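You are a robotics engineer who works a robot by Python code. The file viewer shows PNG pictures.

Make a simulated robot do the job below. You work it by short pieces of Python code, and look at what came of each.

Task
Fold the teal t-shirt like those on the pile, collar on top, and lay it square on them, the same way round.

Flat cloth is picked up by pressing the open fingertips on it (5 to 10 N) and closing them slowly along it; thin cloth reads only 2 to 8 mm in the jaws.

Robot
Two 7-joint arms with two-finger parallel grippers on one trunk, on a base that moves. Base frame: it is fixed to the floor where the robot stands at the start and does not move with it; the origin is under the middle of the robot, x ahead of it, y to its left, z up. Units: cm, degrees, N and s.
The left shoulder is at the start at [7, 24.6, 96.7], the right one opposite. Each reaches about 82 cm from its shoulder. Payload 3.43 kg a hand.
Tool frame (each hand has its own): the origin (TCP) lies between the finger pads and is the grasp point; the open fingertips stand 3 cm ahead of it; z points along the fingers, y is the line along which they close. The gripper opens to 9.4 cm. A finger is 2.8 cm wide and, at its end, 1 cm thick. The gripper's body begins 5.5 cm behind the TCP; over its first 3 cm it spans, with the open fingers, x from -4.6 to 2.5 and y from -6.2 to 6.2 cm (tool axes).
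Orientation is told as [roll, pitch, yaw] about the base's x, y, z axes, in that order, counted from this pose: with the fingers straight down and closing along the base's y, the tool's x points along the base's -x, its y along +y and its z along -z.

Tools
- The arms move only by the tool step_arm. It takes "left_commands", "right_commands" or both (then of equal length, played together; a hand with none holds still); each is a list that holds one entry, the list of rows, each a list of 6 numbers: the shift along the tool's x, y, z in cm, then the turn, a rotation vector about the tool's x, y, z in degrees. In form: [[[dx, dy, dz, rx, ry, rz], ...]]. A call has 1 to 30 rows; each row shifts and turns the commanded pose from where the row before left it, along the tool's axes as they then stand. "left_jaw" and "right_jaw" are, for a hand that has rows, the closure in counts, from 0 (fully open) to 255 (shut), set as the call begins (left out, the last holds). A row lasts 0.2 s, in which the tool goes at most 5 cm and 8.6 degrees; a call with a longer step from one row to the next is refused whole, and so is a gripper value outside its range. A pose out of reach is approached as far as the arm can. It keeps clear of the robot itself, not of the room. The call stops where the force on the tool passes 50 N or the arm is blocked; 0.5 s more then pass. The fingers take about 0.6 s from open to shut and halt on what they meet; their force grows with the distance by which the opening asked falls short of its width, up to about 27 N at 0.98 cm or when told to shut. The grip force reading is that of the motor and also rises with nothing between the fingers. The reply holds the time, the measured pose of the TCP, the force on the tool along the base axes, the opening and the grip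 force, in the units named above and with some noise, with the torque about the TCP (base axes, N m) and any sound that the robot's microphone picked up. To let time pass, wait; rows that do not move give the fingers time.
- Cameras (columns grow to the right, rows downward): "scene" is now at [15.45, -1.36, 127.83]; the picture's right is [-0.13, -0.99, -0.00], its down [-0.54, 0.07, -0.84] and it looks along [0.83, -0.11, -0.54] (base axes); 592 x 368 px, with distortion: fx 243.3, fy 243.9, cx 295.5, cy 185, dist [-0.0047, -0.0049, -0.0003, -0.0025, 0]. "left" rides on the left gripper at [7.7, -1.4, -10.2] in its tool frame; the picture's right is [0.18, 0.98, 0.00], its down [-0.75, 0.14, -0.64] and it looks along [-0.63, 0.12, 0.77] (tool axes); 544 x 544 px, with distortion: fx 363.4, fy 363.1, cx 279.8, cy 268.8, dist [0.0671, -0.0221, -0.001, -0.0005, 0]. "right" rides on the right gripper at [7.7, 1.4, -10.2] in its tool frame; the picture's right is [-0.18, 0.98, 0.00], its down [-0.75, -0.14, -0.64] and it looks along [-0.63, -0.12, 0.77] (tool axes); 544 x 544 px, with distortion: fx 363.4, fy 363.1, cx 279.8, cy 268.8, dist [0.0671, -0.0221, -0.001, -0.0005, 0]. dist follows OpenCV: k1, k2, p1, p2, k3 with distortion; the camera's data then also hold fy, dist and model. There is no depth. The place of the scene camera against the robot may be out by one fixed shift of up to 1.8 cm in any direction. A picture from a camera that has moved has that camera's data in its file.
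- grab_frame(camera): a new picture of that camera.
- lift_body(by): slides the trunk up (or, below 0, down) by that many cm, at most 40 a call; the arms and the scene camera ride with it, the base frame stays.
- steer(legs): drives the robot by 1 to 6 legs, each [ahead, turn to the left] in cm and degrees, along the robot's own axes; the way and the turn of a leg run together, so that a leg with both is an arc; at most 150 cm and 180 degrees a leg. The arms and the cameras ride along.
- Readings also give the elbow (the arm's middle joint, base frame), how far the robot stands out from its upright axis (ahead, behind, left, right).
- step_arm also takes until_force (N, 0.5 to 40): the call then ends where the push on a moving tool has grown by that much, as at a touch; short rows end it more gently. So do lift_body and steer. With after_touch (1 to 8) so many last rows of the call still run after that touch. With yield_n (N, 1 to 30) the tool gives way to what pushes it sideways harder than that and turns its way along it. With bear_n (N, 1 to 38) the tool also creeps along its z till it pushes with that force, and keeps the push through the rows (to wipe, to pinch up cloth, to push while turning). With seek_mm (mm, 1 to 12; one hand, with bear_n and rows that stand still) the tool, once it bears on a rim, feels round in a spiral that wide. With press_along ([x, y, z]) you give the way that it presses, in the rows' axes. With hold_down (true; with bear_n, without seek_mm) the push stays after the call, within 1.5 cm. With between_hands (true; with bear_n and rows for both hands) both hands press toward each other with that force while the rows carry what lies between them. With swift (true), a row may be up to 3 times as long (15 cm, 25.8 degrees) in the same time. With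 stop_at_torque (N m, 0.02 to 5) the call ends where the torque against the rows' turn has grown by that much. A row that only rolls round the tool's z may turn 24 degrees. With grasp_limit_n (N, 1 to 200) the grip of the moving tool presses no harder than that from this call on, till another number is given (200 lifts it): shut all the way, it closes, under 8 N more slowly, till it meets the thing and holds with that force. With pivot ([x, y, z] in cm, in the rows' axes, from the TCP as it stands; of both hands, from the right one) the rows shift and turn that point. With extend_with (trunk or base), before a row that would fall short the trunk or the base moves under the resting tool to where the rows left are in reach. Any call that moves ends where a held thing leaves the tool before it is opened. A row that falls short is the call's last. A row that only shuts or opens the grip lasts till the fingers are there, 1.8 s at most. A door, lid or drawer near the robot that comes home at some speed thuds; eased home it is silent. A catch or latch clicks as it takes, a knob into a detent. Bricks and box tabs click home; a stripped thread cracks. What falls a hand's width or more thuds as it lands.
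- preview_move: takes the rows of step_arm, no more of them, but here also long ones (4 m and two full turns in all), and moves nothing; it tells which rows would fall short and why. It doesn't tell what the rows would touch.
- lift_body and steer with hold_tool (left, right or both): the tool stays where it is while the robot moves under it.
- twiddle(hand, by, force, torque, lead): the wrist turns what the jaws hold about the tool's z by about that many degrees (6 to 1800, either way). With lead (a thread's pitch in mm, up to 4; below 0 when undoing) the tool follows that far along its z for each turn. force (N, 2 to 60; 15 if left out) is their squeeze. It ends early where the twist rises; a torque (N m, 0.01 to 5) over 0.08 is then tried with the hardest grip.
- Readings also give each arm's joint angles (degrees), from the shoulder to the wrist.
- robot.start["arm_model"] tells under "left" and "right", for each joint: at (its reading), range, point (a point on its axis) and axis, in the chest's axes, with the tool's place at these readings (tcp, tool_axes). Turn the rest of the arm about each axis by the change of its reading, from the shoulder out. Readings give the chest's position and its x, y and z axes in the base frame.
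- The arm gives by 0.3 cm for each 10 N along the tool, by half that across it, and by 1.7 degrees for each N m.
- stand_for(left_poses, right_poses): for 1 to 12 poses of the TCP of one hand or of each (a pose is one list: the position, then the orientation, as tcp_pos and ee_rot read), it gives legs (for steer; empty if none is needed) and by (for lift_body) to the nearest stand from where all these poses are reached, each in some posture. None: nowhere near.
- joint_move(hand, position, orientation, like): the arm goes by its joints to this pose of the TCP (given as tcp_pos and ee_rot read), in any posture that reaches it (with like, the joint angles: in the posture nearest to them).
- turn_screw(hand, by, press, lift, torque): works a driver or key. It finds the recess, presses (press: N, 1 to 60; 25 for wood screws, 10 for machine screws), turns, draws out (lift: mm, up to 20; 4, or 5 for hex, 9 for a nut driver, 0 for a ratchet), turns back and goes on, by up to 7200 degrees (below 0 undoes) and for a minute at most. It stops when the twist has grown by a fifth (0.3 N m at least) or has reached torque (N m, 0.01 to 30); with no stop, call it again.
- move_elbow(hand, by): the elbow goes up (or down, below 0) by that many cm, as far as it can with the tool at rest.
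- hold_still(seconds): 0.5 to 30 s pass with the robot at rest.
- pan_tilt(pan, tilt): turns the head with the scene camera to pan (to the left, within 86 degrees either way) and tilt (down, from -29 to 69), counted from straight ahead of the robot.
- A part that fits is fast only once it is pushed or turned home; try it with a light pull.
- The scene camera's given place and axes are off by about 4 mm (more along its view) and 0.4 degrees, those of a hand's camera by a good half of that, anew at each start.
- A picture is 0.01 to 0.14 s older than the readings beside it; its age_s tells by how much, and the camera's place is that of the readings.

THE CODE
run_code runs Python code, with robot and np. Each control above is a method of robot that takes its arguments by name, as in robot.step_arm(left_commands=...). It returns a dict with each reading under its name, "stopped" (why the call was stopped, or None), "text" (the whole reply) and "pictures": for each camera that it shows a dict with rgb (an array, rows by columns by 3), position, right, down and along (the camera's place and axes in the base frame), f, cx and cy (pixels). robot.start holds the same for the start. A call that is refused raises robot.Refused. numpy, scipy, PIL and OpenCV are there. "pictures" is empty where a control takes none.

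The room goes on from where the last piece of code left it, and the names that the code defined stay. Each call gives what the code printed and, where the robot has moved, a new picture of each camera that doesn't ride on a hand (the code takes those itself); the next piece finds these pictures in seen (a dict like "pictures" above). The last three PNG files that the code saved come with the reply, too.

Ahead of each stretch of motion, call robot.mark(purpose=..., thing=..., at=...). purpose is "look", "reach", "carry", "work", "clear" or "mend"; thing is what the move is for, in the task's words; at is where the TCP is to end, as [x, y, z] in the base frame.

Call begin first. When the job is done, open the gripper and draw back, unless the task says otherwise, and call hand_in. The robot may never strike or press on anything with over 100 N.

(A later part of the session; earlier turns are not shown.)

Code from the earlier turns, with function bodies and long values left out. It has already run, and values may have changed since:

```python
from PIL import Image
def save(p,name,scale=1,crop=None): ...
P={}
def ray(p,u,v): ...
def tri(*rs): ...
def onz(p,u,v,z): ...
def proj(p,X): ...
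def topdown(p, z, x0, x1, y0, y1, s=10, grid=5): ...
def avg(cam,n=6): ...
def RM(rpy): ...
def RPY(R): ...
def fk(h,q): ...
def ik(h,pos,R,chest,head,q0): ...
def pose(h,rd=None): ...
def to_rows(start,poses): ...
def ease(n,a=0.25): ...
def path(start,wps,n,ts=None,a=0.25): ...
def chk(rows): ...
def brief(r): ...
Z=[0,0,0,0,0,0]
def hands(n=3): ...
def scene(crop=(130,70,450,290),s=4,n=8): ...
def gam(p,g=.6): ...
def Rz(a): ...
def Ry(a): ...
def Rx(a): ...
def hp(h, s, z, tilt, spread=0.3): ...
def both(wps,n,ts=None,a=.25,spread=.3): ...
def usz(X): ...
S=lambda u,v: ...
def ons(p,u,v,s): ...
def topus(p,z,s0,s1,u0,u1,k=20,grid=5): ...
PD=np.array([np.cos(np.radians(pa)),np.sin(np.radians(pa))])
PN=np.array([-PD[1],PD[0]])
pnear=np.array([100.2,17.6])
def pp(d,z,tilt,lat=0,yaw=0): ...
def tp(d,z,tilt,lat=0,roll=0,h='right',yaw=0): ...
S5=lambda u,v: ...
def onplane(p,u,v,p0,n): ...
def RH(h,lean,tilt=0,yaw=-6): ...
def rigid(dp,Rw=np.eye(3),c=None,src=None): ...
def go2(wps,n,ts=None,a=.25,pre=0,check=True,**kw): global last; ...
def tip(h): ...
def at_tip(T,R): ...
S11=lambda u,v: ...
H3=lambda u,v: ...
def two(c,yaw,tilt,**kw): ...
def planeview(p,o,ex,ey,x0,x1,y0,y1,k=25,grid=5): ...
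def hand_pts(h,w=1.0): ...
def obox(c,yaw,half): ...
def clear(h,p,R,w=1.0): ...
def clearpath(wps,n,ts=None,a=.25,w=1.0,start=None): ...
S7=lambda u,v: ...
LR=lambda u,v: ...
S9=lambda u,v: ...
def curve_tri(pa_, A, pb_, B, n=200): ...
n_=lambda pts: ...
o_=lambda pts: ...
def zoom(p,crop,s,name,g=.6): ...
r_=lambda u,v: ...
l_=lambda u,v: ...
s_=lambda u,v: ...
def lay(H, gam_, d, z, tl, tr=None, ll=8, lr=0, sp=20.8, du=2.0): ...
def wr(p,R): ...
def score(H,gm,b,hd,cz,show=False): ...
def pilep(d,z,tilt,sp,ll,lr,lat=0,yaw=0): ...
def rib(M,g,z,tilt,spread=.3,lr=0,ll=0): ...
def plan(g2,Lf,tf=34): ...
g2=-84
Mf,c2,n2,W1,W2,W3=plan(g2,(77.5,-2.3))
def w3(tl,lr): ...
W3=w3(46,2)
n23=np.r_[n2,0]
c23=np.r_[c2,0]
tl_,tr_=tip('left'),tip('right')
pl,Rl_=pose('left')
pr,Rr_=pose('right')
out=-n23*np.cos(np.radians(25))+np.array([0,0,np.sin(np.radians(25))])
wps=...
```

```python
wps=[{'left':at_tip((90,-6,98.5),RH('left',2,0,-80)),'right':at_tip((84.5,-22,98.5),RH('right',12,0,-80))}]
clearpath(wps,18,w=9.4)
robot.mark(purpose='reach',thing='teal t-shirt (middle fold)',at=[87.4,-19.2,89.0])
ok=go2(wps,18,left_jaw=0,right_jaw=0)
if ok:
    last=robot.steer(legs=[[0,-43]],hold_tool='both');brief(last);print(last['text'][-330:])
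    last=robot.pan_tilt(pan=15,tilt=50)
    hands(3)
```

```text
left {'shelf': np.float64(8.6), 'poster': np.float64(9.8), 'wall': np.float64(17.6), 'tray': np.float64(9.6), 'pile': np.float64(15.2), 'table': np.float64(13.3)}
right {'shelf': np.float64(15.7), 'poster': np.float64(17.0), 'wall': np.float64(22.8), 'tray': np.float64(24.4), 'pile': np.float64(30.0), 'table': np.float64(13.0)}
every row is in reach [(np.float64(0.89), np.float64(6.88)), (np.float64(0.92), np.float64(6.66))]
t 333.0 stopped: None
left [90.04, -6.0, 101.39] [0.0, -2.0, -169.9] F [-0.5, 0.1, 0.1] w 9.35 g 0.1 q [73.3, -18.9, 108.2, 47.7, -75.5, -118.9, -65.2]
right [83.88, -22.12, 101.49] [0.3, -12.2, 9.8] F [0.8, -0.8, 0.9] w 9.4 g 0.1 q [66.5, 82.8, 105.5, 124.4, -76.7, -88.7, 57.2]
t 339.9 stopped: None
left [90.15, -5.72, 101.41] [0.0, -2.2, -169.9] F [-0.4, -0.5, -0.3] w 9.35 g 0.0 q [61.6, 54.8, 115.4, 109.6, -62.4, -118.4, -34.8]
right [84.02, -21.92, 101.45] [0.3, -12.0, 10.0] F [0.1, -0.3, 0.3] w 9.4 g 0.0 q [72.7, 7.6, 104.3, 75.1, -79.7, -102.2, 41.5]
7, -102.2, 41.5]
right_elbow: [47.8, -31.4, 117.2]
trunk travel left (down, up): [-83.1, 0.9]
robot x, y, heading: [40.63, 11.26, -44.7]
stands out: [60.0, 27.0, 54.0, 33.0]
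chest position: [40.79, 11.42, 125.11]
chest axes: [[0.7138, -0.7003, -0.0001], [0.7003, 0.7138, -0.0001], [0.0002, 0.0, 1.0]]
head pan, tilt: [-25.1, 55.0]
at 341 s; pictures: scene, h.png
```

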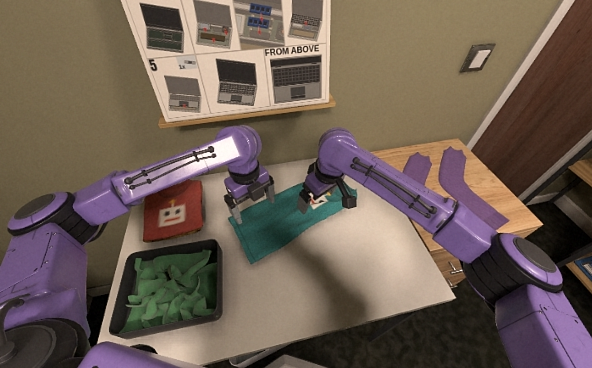

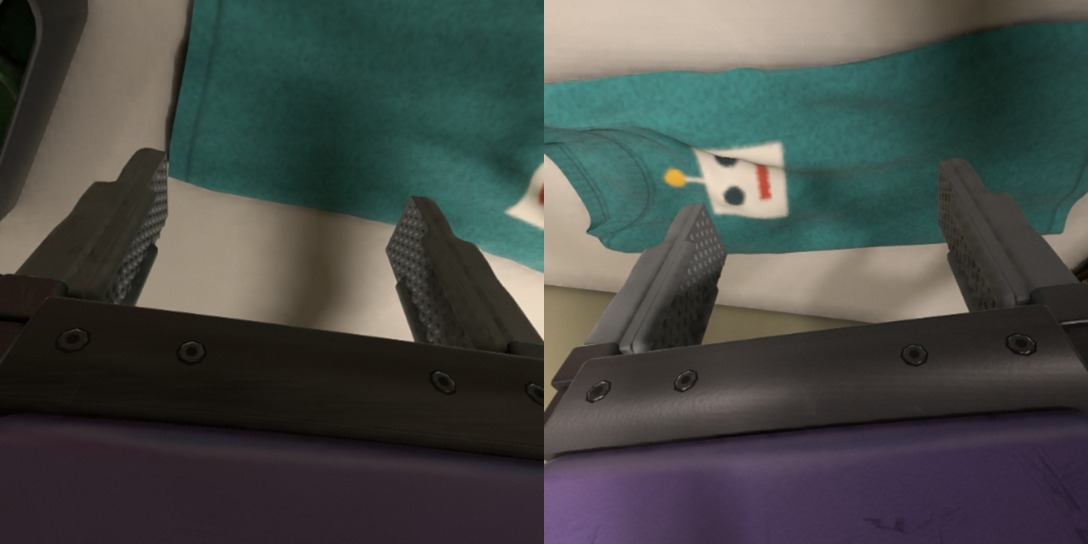

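```python
P['s']=avg('scene',20);P['r']=avg('right',8)
a=topdown(gam(P['r'],.55),86.2,78,106,-46,6,s=20);b=topdown(gam(P['s'],.55),86.2,78,106,-46,6,s=20)
Image.fromarray(np.vstack([a,b])).save('t.png')
Image.fromarray(topdown(gam(P['s'],.7),88.5,92,130,-2,32,s=24)).save('s.png')
```

```text
at 341 s; pictures: t.png, s.png
```

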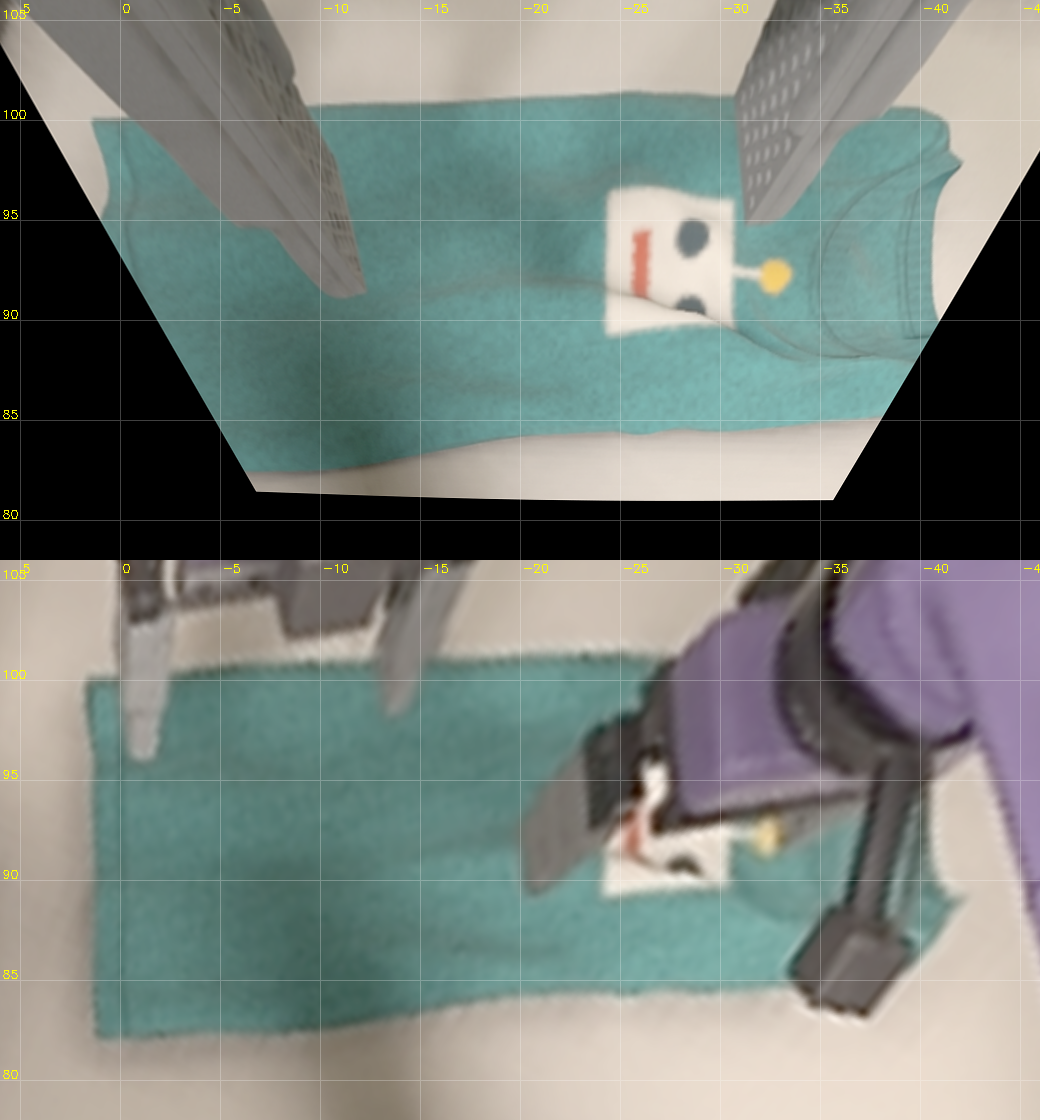

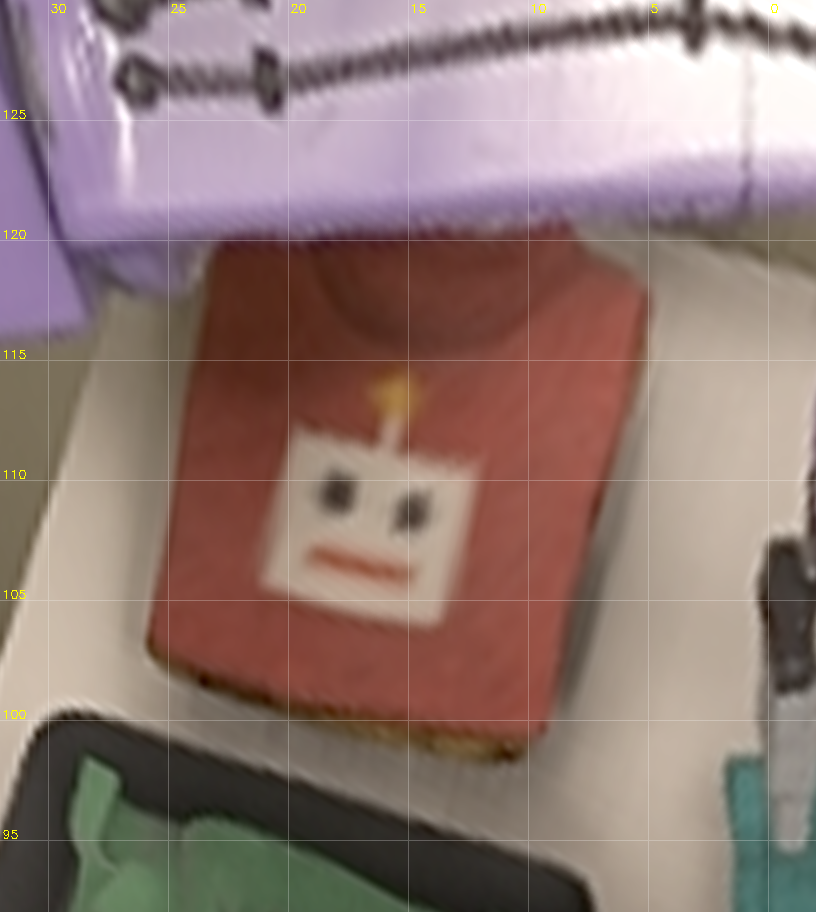

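```python
G=dict(sp=10.6,ll=2,lr=12,dz=0.0);gs=-88.0
cP=np.array([92.6,-19.3])
wA=two(np.r_[cP+[-1,2.5],93.5],gs+2,0,sp=11.5);wB=two(np.r_[cP,87.2],gs,0)
clearpath([wA,wB],14,w=9.4)
# hand-to-hand clearance on the way
def hh(wps,n,ts=None,w=1.0):
    A=path(pose('left'),[x['left'] for x in wps],n,ts);B=path(pose('right'),[x['right'] for x in wps],n,ts);o=[]
    a=hand_pts('left',w);b=hand_pts('right',w)
    for (p,R),(q,S) in zip(A,B):
        X=p+a[:,:3]@R.T;Y=q+b[:,:3]@S.T
        o.append((np.linalg.norm(X[:,None]-Y[None],axis=2)-a[:,3,None]-b[None,:,3]).min())
    return np.round(o,1)
print(hh([wA,wB],14,w=9.4))
go2([wA,wB],14,check=False)
```

```text
left {'shelf': np.float64(0.0), 'poster': np.float64(1.3), 'wall': np.float64(5.8), 'tray': np.float64(9.5), 'pile': np.float64(15.1), 'table': np.float64(2.0)}
right {'shelf': np.float64(15.4), 'poster': np.float64(16.7), 'wall': np.float64(23.2), 'tray': np.float64(17.7), 'pile': np.float64(23.1), 'table': np.float64(1.7)}
[5.6 5.3 4.1 3.1 2.7 2.6 2.8 2.9 2.9 2.8 2.7 2.5 2.4 2.3]
every row is in reach [(np.float64(2.29), np.float64(0.88)), (np.float64(1.49), np.float64(1.14))]
at 341 s; pictures: scene
```

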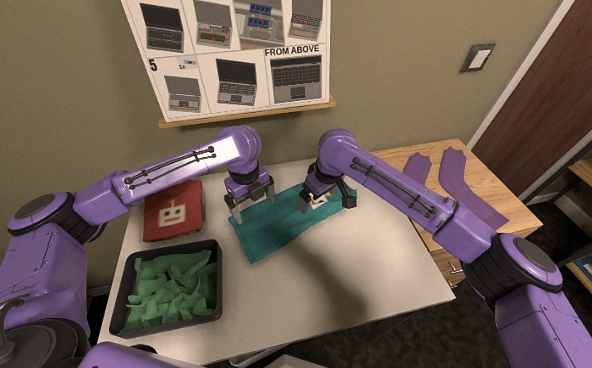

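```python
G=dict(sp=10.6,ll=-2,lr=15,dz=0.0)
wA=two(np.r_[cP+[-3,3.5],91.5],gs+2,0,sp=11.5);wB=two(np.r_[cP,87.3],gs,0)
clearpath([wA,wB],14,w=9.4);print(hh([wA,wB],14,w=9.4))
ok=go2([wA,wB],14)
hands(3);scene((150,90,420,290),4,6)
```

```text
left {'shelf': np.float64(2.0), 'poster': np.float64(3.5), 'wall': np.float64(6.8), 'tray': np.float64(9.4), 'pile': np.float64(15.0), 'table': np.float64(2.1)}
right {'shelf': np.float64(16.6), 'poster': np.float64(17.7), 'wall': np.float64(23.3), 'tray': np.float64(17.3), 'pile': np.float64(23.4), 'table': np.float64(1.7)}
[5.5 5.2 4.  2.8 2.1 1.9 2.1 2.5 2.7 2.7 2.4 2.1 1.9 1.9]
every row is in reach [(np.float64(1.83), np.float64(1.05)), (np.float64(1.77), np.float64(1.09))]
t 344.8 stopped: None
left [97.77, -19.13, 90.32] [-0.3, 2.0, -178.1] F [0.2, -0.3, 0.1] w 9.35 g 0.1 q [61.5, 21.9, 114.1, 58.6, -88.0, -104.3, -68.8]
right [86.52, -19.48, 90.12] [0.0, -14.9, 2.0] F [0.1, -0.7, 0.7] w 9.4 g 0.0 q [63.7, 0.1, 98.4, 63.2, -97.1, -84.1, 41.1]
at 345 s; pictures: scene, h.png, s.png
```

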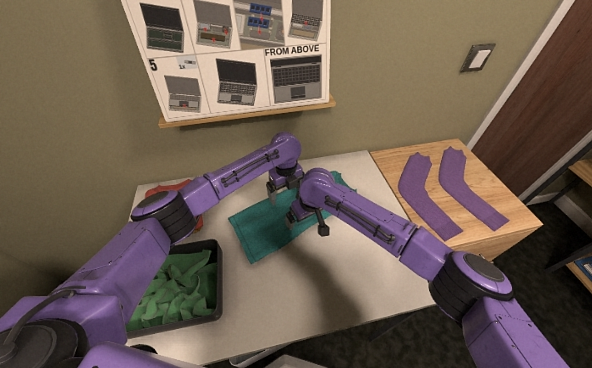

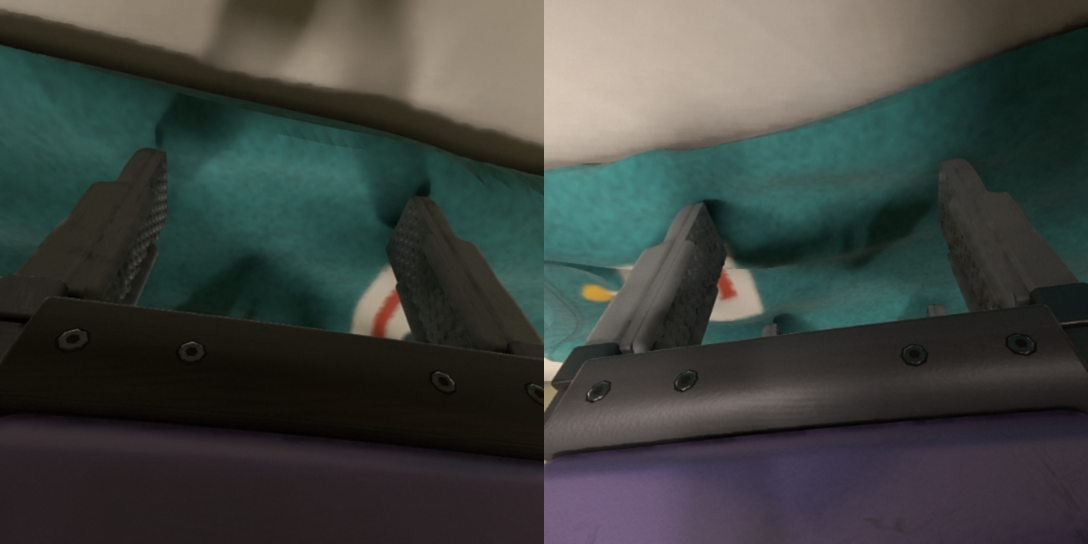

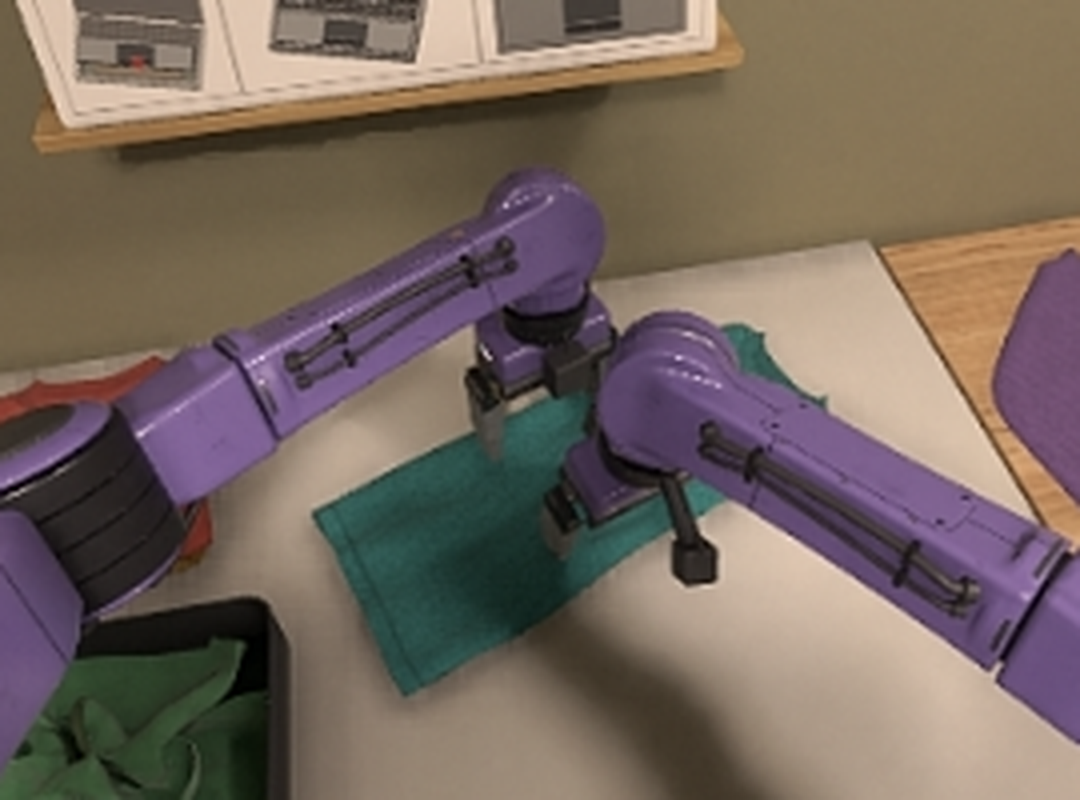

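```python
print(last['left_elbow'],last['right_elbow'])
last=robot.step_arm(left_commands=[[Z]*12],right_commands=[[Z]*12],bear_n=7);brief(last)
if last['left_ft_force'][2]>4.5 and last['right_ft_force'][2]>4.5:
    last=robot.step_arm(left_commands=[[Z]*10],right_commands=[[Z]*10],bear_n=7,left_jaw=255,right_jaw=255,grasp_limit_n=7.5);brief(last)
hands(3);scene((150,90,420,290),4,6)
```

```text
[86.7, 12.5, 112.9] [49.2, -27.3, 112.6]
t 347.5 stopped: None
left [97.75, -19.11, 88.51] [0.3, 2.1, -178.0] F [0.9, 0.3, 7.6] w 9.35 g 0.0 q [60.7, 21.2, 112.9, 56.2, -89.8, -100.1, -71.4]
right [86.86, -19.48, 88.64] [-0.1, -14.9, 2.0] F [0.2, -1.0, 5.5] w 9.4 g 0.2 q [63.1, -1.7, 97.3, 59.2, -97.9, -81.2, 38.6]
t 354.5 stopped: None
left [97.77, -19.11, 88.53] [0.1, 2.0, -178.1] F [-0.8, 0.2, 7.1] w 1.35 g 4.9 q [61.5, 21.2, 111.4, 55.8, -88.7, -99.6, -71.6]
right [86.95, -19.42, 88.64] [0.2, -15.3, 1.9] F [1.1, 0.8, 7.5] w 1.5 g 4.3 q [63.7, -1.5, 96.2, 59.2, -97.3, -80.0, 38.5]
at 364 s; pictures: scene, h.png, s.png
```

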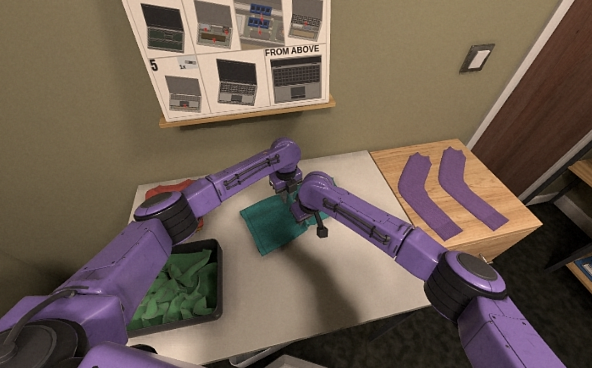

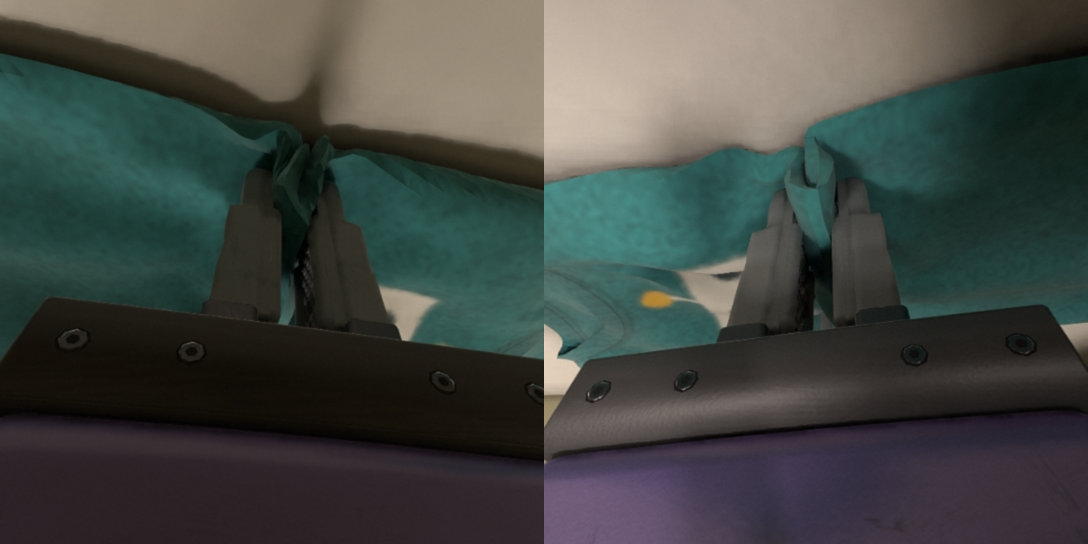

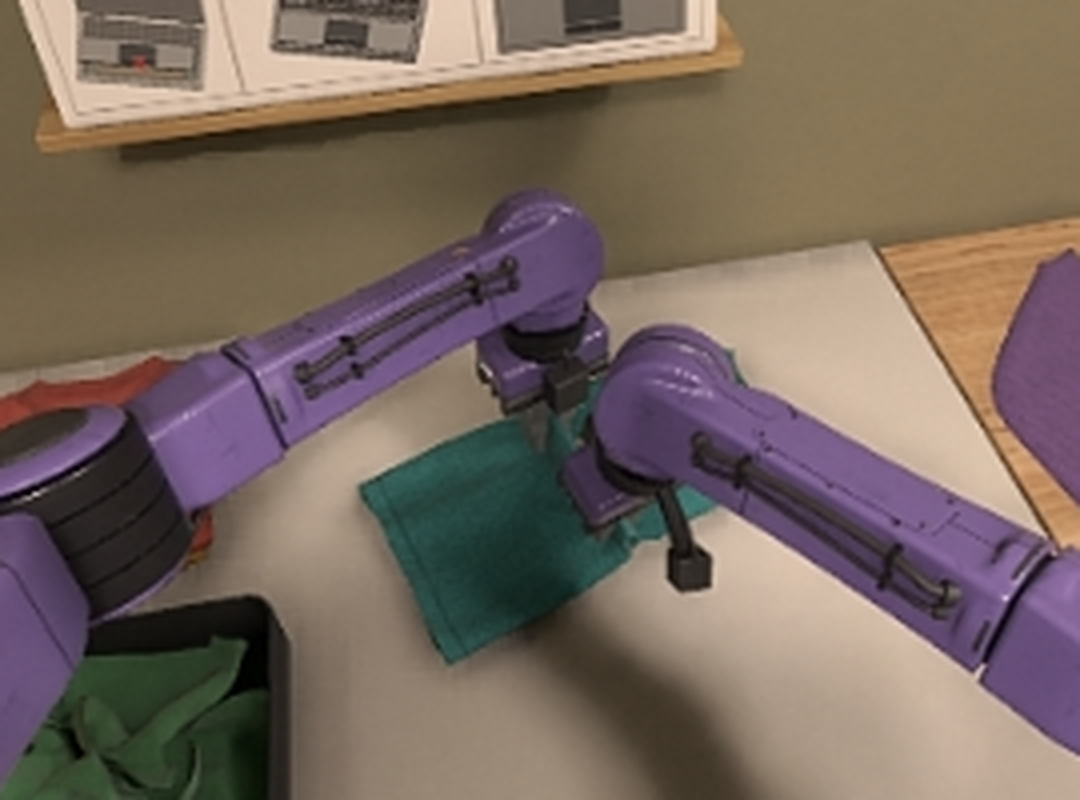

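```python
c0=(tip('left')+tip('right'))/2;print(c0,tip('left')-tip('right'))
G=dict(sp=10.15,ll=-2,lr=15,dz=-0.2)
wps=[two(c0+[-.2,0,4],gs,13),two(c0+[-1.5,0,13],gs+3,26,ll=1,lr=13),two(c0+[-4,-.8,21],gs+14,32,ll=5,lr=10),two([84.5,-22,114],-58,35,ll=8,lr=8,dz=0)]
clearpath(wps,24);print(hh(wps,24))
robot.mark(purpose='carry',thing='teal t-shirt (fold in half, take to the pile)',at=[101.0,12.0,93.0])
ok=go2(wps,24,pre=2,left_jaw=255,right_jaw=255,grasp_limit_n=22)
hands(3);scene((150,90,420,290),4,6)
```

```text
[ 92.81 -19.25  85.64] [10.13  0.27 -0.21]
left {'shelf': np.float64(1.7), 'poster': np.float64(3.2), 'wall': np.float64(6.9), 'tray': np.float64(18.3), 'pile': np.float64(20.6), 'table': np.float64(0.3)}
right {'shelf': np.float64(16.7), 'poster': np.float64(18.0), 'wall': np.float64(23.7), 'tray': np.float64(18.8), 'pile': np.float64(24.2), 'table': np.float64(0.2)}
[1.5 1.5 1.5 1.5 1.5 1.4 1.4 1.5 1.6 1.7 1.8 1.8 1.9 2.  2.1 2.2 2.3 2.3
 2.4 2.5 2.6 2.6 2.7 2.7]
every row is in reach [(np.float64(2.05), np.float64(3.23)), (np.float64(2.07), np.float64(3.25))]
t 371.0 stopped: None
left [88.34, -17.74, 115.96] [35.0, -6.7, -152.6] F [0.3, -0.1, -1.4] w 0.86 g 20.1 q [73.5, 48.1, 119.1, 114.9, -84.5, -96.0, -15.4]
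right [79.12, -23.4, 116.14] [-35.5, -6.3, 36.9] F [0.4, 0.0, 1.0] w 0.86 g 20.1 q [89.2, 17.7, 101.0, 103.8, -84.1, -118.7, 41.5]
at 380 s; pictures: scene, h.png, s.png
```

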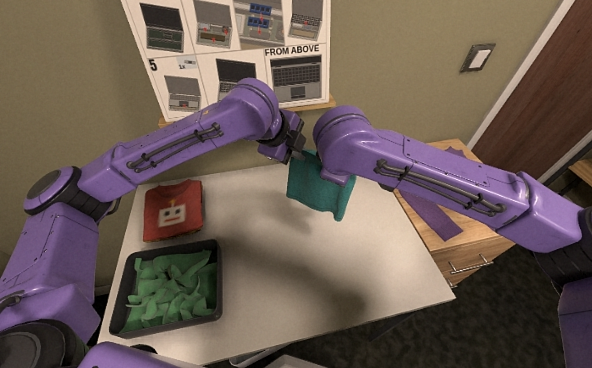

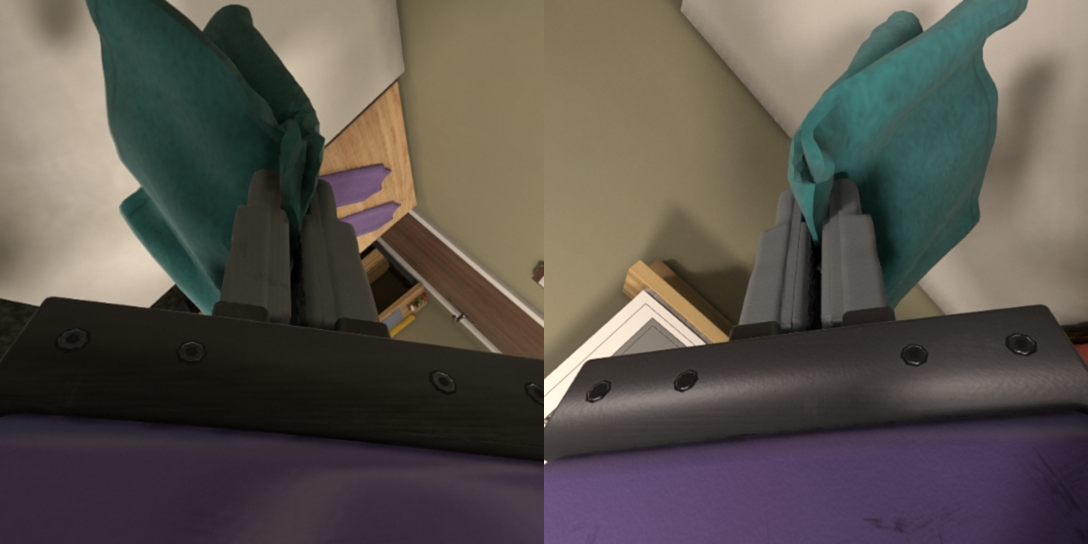

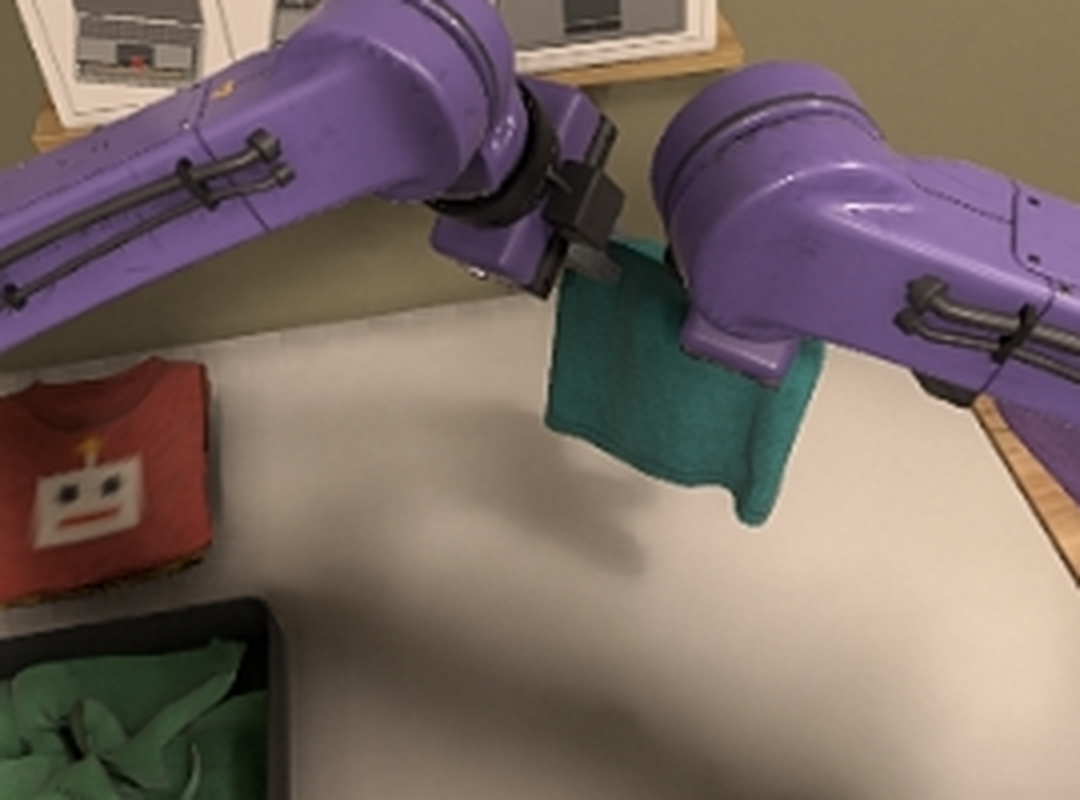

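```python
cm=(tip('left')+tip('right'))/2;Fm=Rz(-58)
rel=lambda X:np.round(Fm.T@(X-cm),1)
X,e=tri(ray(P['s'],287.3,196.3),ray(P['r'],434,222));print('hem left',rel(X),e)
X,e=tri(ray(P['s'],338.8,220.8),ray(P['l'],123,205));print('hem right',rel(X),e)
X,e=tri(ray(P['s'],338.8,220.8),ray(P['r'],478,0));print('hem right',rel(X),e)
for z in (98,97,96):
    print(z,'collar L',rel(onz(P['l'],235,8,z)),'collar R',rel(onz(P['r'],356,13,z)),'hem mid',rel(onz(P['s'],315,210,z)),rel(onz(P['l'],120,150,z)),rel(onz(P['r'],452,100,z)))
```

```text
hem left [ -2.6   8.4 -16.1] [np.float64(0.0274150716745566), np.float64(0.02741507167457457)]
hem right [ -2.2  -7.6 -17.4] [np.float64(0.07619124571464271), np.float64(0.07619124571463891)]
hem right [ -2.7  -7.4 -16.5] [np.float64(0.301144854482799), np.float64(0.30114485448274514)]
98 collar L [  6.2   7.3 -15.6] collar R [  4.1  -7.  -15.6] hem mid [ -3.3  -0.8 -15.6] [ -2.1  -1.4 -15.6] [ -2.4  -2.2 -15.6]
97 collar L [  6.8   7.  -16.6] collar R [  4.6  -6.7 -16.6] hem mid [ -2.7  -0.5 -16.6] [ -1.9  -2.  -16.6] [ -2.2  -1.7 -16.6]
96 collar L [  7.4   6.7 -17.6] collar R [  5.1  -6.4 -17.6] hem mid [ -2.1  -0.3 -17.6] [ -1.6  -2.7 -17.6] [ -2.   -1.3 -17.6]
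at 380 s; pictures: none, as the robot has not moved
```

```python
G=dict(sp=10.15,ll=8,lr=8,dz=0)
for d,z,t in [(19,106.5,72),(21,106,76),(23,104.5,78),(24,103.5,78),(24,103.5,70),(25,103,80)]:
    w=pilep(d,z,t,10.15,9,7)
    cl=clear('right',*w['right']);cl2=clear('left',*w['left'])
    rr=[[round(np.linalg.norm(wr(*w[h])-(np.r_[40.8,11.4,cz]+Rz(hd)@[7,sy,0])),1) for h,sy in (('left',24.6),('right',-24.6))] for hd,cz in [(-2,125),(2,125),(5,125),(2,116)]]
    print(d,z,t,'shelf',round(cl['shelf'],1),round(cl2['shelf'],1),'wall',round(cl['wall'],1),round(cl2['wall'],1),np.array(rr).tolist())
for t in (30,35,40,45,50):
    w=pilep(4.3,90.6,t,10.15,9,7);print(t,[round(clear(h,*w[h],w=3)['tray'],1) for h in w])
print([ (d,round(clear('left',*pilep(d,100,80,10.15,9,7)['left'])['wall'],1)) for d in (22,26,28)])
```

```text
19 106.5 72 shelf 2.0 10.4 wall 4.8 5.9 [[53.9, 56.5], [55.6, 54.8], [56.9, 53.5], [54.4, 53.6]]
21 106 76 shelf 0.8 10.1 wall 2.9 4.0 [[55.8, 58.2], [57.6, 56.5], [58.9, 55.2], [56.1, 55.0]]
23 104.5 78 shelf 2.1 10.2 wall 0.9 2.0 [[58.2, 60.2], [59.9, 58.5], [61.2, 57.2], [58.2, 56.7]]
24 103.5 78 shelf 2.8 10.6 wall -0.1 1.0 [[59.4, 61.3], [61.1, 59.6], [62.4, 58.3], [59.3, 57.6]]
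24 103.5 70 shelf 1.3 10.1 wall -0.2 0.8 [[59.5, 61.2], [61.2, 59.5], [62.5, 58.2], [59.8, 58.0]]
25 103 80 shelf 3.5 10.9 wall -1.0 0.1 [[60.6, 62.3], [62.3, 60.6], [63.6, 59.3], [60.3, 58.5]]
30 [np.float64(3.2), np.float64(3.4)]
35 [np.float64(2.4), np.float64(2.5)]
40 [np.float64(1.5), np.float64(1.6)]
45 [np.float64(0.7), np.float64(0.8)]
50 [np.float64(-0.2), np.float64(-0.1)]
[(22, np.float64(3.1)), (26, np.float64(-0.9)), (28, np.float64(-2.9))]
at 380 s; pictures: none, as the robot has not moved
```

```python
last=robot.steer(legs=[[0,45.3]]);brief(last);print(last['robot x, y, heading'])
def pw(d,z,t,lat=0,yaw=0): return pilep(d,z,t,10.15,9,7,lat=lat,yaw=yaw)
WA=[pw(7,110.3,57),pw(16.5,106.6,73),pw(22.2,104.5,78)]
clearpath(WA,20)
go2(WA,20,check=False)
```

```text
t 387.2 stopped: None
left [95.06, 24.37, 115.94] [35.0, -6.6, -107.6] F [0.8, 0.4, -0.9] w 0.85 g 20.4 q [73.8, 48.2, 118.7, 114.9, -84.5, -95.9, -15.3]
right [92.57, 13.92, 116.11] [-35.3, -6.2, 81.8] F [0.6, 0.5, 0.2] w 0.85 g 20.1 q [88.7, 17.4, 101.5, 103.5, -84.0, -119.3, 41.5]
[40.8, 11.26, 0.6]
left {'shelf': np.float64(10.2), 'poster': np.float64(12.3), 'wall': np.float64(2.8), 'tray': np.float64(11.5), 'pile': np.float64(11.4), 'table': np.float64(14.9)}
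right {'shelf': np.float64(1.9), 'poster': np.float64(3.7), 'wall': np.float64(1.7), 'tray': np.float64(11.8), 'pile': np.float64(11.4), 'table': np.float64(14.9)}
every row is in reach [(np.float64(1.98), np.float64(3.36)), (np.float64(1.96), np.float64(3.33))]
at 387 s; pictures: scene
```

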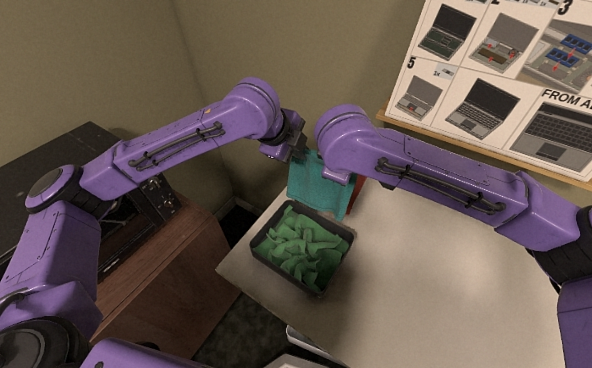

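```python
ok=go2([pw(7,110.3,57),pw(17,106.6,75)],16)
hands(1);scene((300,90,480,240),6,2)
```

```text
every row is in reach [(np.float64(1.97), np.float64(3.39)), (np.float64(1.95), np.float64(3.36))]
t 391.3 stopped: None
left [115.19, 20.08, 107.37] [74.9, -2.3, -110.5] F [0.9, -0.2, -1.8] w 0.84 g 20.1 q [57.5, 26.1, 118.1, 75.9, -158.8, -31.5, -31.7]
right [112.91, 9.37, 107.36] [-75.1, -1.8, 84.8] F [-0.5, -0.2, 1.7] w 0.81 g 20.9 q [83.8, 11.9, 76.8, 72.1, -151.2, -75.2, 33.3]
at 392 s; pictures: scene, h.png, s.png
```

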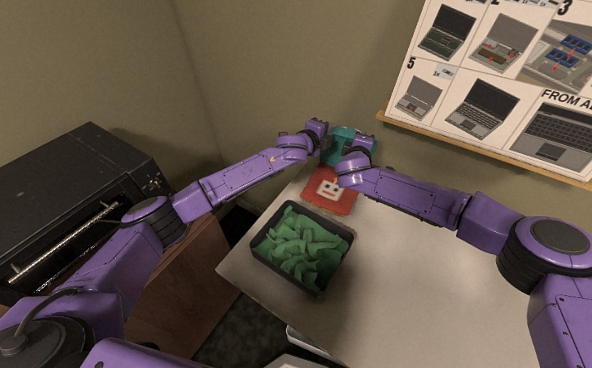

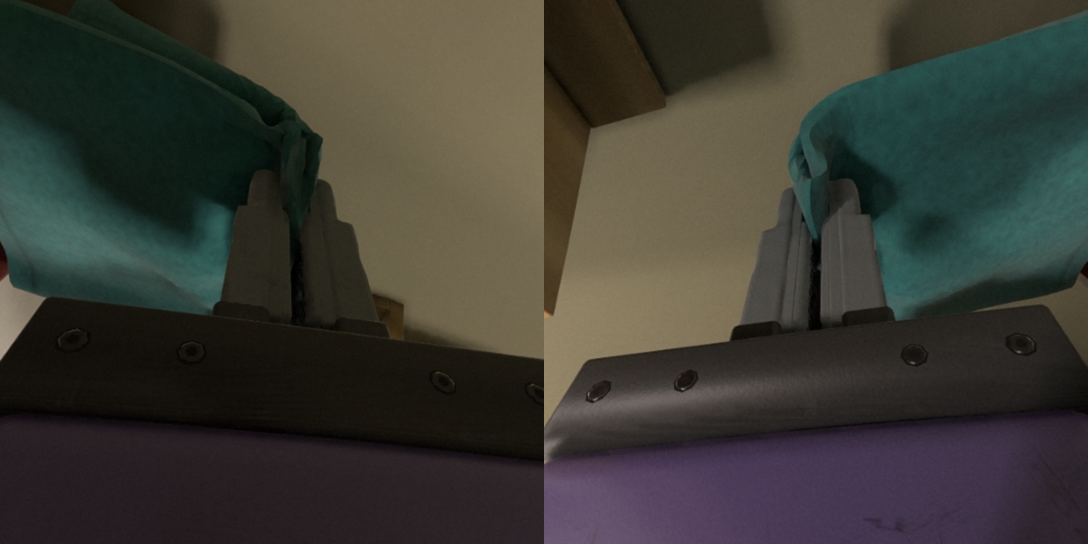

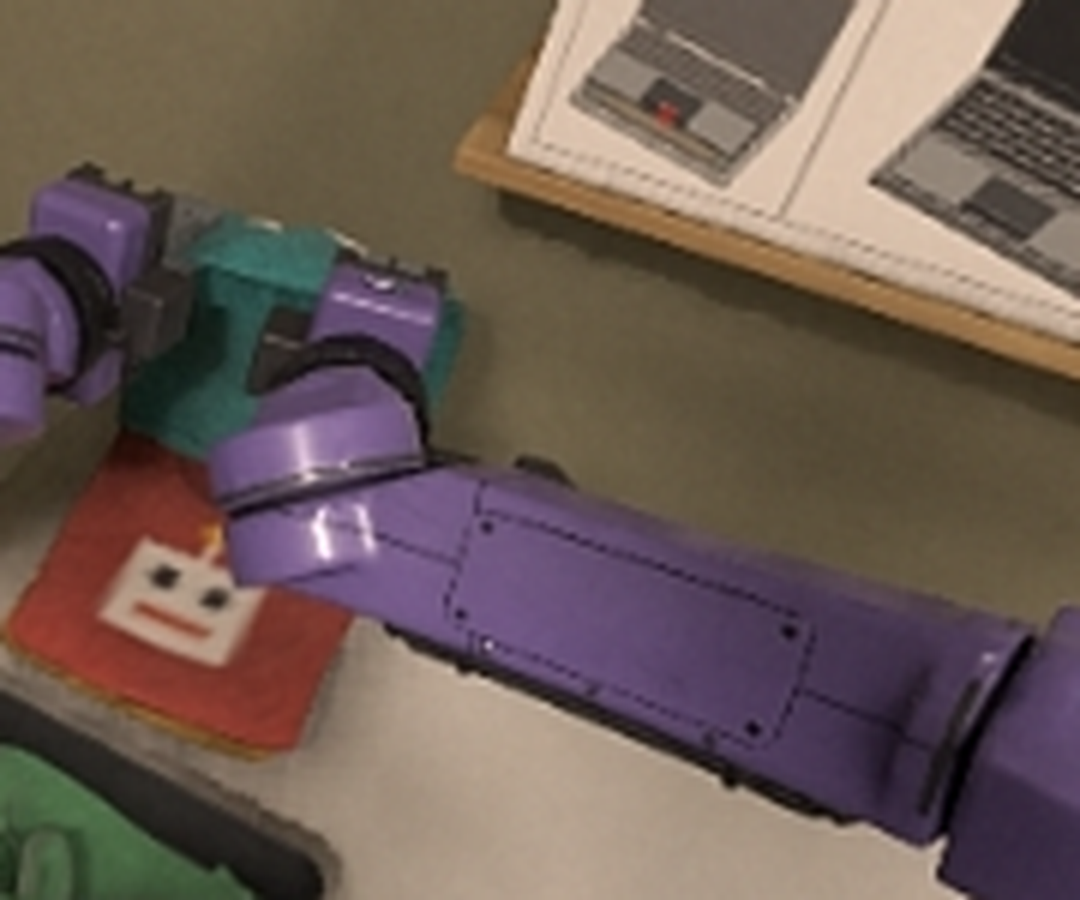

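```python
pf=lambda X:np.round([np.dot(X[:2]-pnear,PD),np.dot(X[:2]-pnear,PN),X[2]],1)
X,e=tri(ray(P['s'],300+121/6,90+428/6),ray(P['r'],534,281));print('hem left',pf(X),e)
for z in (92,91,90,89):
    print(z,'hem right',pf(onz(P['l'],8,287,z)),'hem left',pf(onz(P['r'],534,281,z)),pf(onz(P['s'],300+121/6,90+428/6,z)),'hem mid',pf(onz(P['s'],300+205/6,90+457/6,z)))
for nm,uv in dict(nl=(3,637),nr=(296,745),fl=(122,432),pl=(100,617),pr=(222,668)).items():
    print(nm,pf(onz(P['s'],300+uv[0]/6,90+uv[1]/6,88.5)))
print(pf(tip('left')),pf(tip('right')))
```

```text
hem left [17.3  8.4 90.2] [np.float64(0.006220097395154646), np.float64(0.006220097395152161)]
92 hem right [14.7 -5.6 92. ] hem left [16.1  6.2 92. ] [15.6  7.8 92. ] hem mid [15.6  2.4 92. ]
91 hem right [15.3 -6.9 91. ] hem left [16.8  7.4 91. ] [16.6  8.1 91. ] hem mid [16.6  2.7 91. ]
90 hem right [15.9 -8.1 90. ] hem left [17.5  8.6 90. ] [17.5  8.5 90. ] hem mid [17.6  2.9 90. ]
89 hem right [16.5 -9.3 89. ] hem left [18.1  9.9 89. ] [18.5  8.8 89. ] hem mid [18.6  3.2 89. ]
nl [ 0.8  8.2 88.5]
nr [ 1.5 -8.8 88.5]
fl [18.7  8.8 88.5]
pl [ 4.5  3.9 88.5]
pr [ 4.4 -3.5 88.5]
[ 17.    5.1 106.6] [ 17.   -5.  106.6]
at 392 s; pictures: none, as the robot has not moved
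```

```python
WB=[pw(20.3,105.7,77,lat=-.2),pw(22.4,104.7,78,lat=-.2)]
clearpath(WB,6)
ok=go2(WB,6)
hands(1);scene((300,90,480,240),6,2)
WC=[pw(19,103.5,72,lat=-.2),pw(14.5,100.3,63,lat=-.2),pw(9.7,95.8,52,lat=-.2),pw(6.3,92.6,45,lat=-.2),pw(4.6,91.3,42,lat=-.2)]
clearpath(WC,20,w=1)
go2(WC,20,check=False)
```

```text
left {'shelf': np.float64(10.0), 'poster': np.float64(12.0), 'wall': np.float64(2.6), 'tray': np.float64(11.7), 'pile': np.float64(11.6), 'table': np.float64(15.1)}
right {'shelf': np.float64(1.5), 'poster': np.float64(3.3), 'wall': np.float64(1.5), 'tray': np.float64(12.0), 'pile': np.float64(11.6), 'table': np.float64(15.1)}
every row is in reach [(np.float64(1.24), np.float64(0.82)), (np.float64(1.24), np.float64(0.72))]
t 393.4 stopped: None
left [120.34, 18.72, 105.28] [78.2, -1.6, -111.0] F [0.7, -0.1, -1.7] w 0.83 g 20.6 q [59.0, 12.9, 122.7, 52.4, -163.9, -16.2, -43.7]
right [118.03, 7.98, 105.34] [-77.9, -1.4, 84.8] F [-0.6, 0.3, 2.0] w 0.81 g 20.5 q [87.5, 2.6, 61.3, 53.3, -151.3, -60.6, 39.3]
left {'shelf': np.float64(10.0), 'poster': np.float64(12.0), 'wall': np.float64(2.8), 'tray': np.float64(1.9), 'pile': np.float64(1.4), 'table': np.float64(4.9)}
right {'shelf': np.float64(2.1), 'poster': np.float64(3.6), 'wall': np.float64(1.7), 'tray': np.float64(2.0), 'pile': np.float64(1.5), 'table': np.float64(5.0)}
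every row is in reach [(np.float64(1.44), np.float64(2.46)), (np.float64(1.43), np.float64(2.45))]
at 394 s; pictures: scene, h.png, s.png
```

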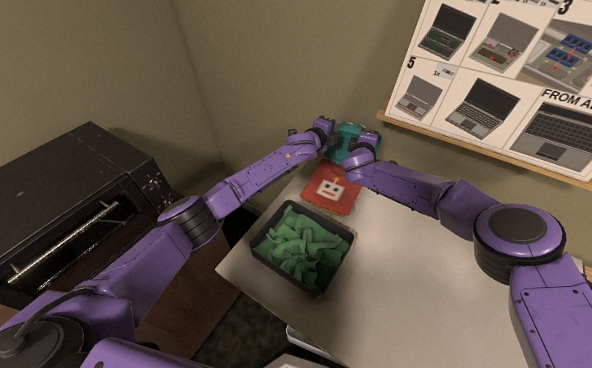

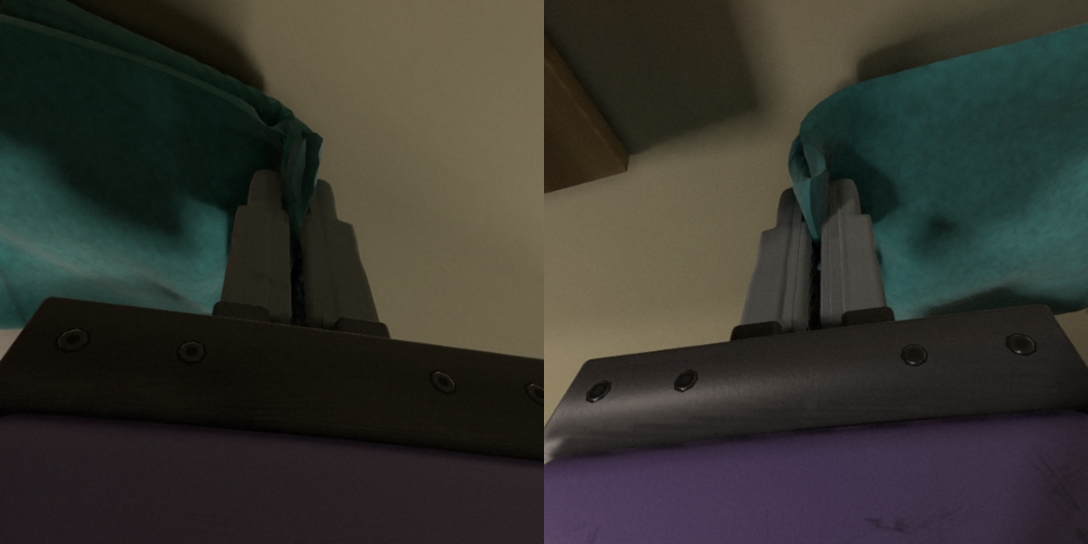

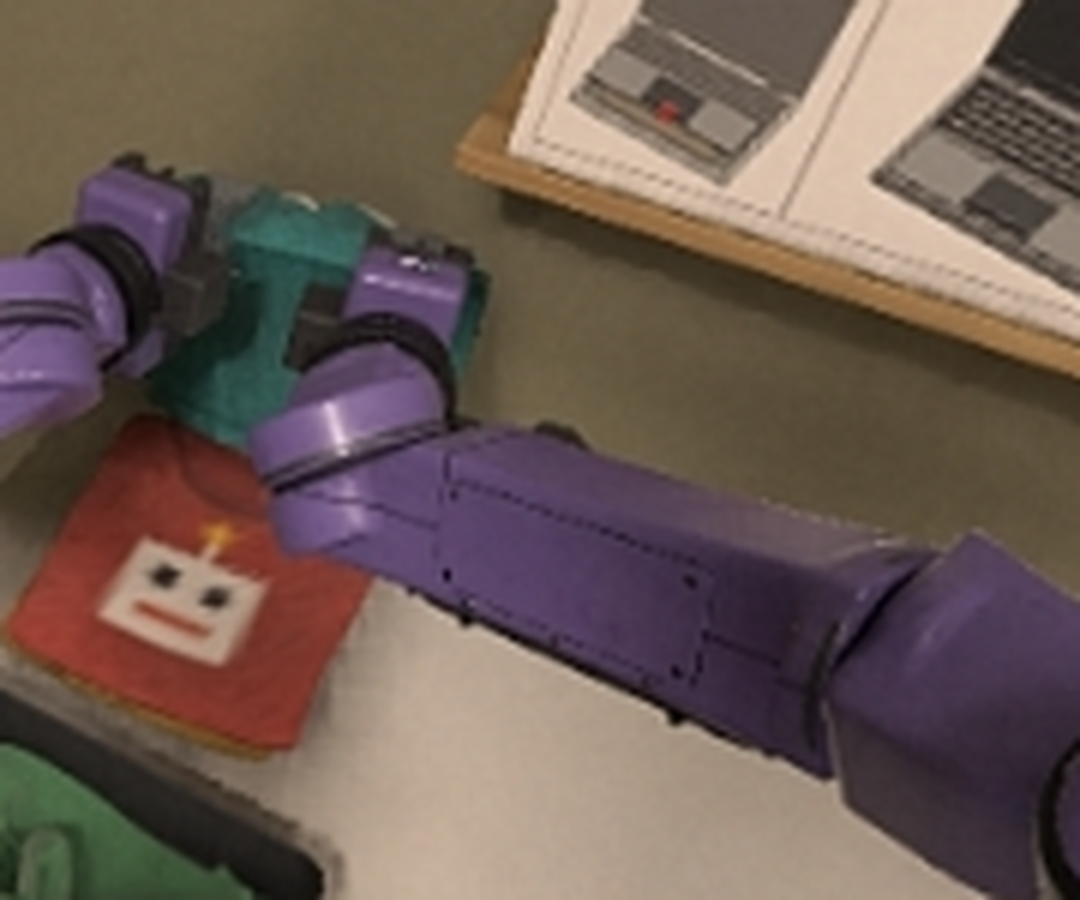

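```python
robot.mark(purpose='carry',thing='teal t-shirt (lay it on the pile)',at=list(map(float,WC[-1]['right'][0])))
ok=go2([pw(19.2,103.2,72,lat=-.2),pw(14.5,100.0,63,lat=-.2)],9)
hands(1);scene((300,100,450,230),7,2)
```

```text
every row is in reach [(np.float64(1.33), np.float64(2.25)), (np.float64(1.29), np.float64(2.21))]
t 395.9 stopped: None
left [112.95, 20.33, 101.32] [63.5, -4.6, -109.9] F [0.9, -0.1, -1.5] w 0.83 g 20.0 q [54.0, 26.3, 118.8, 76.5, -144.8, -38.9, -39.3]
right [110.68, 9.58, 101.33] [-63.4, -3.1, 84.3] F [-0.3, 0.3, 1.5] w 0.81 g 20.7 q [92.2, 7.7, 59.9, 72.7, -133.7, -68.2, 39.5]
at 398 s; pictures: scene, h.png, s.png
```

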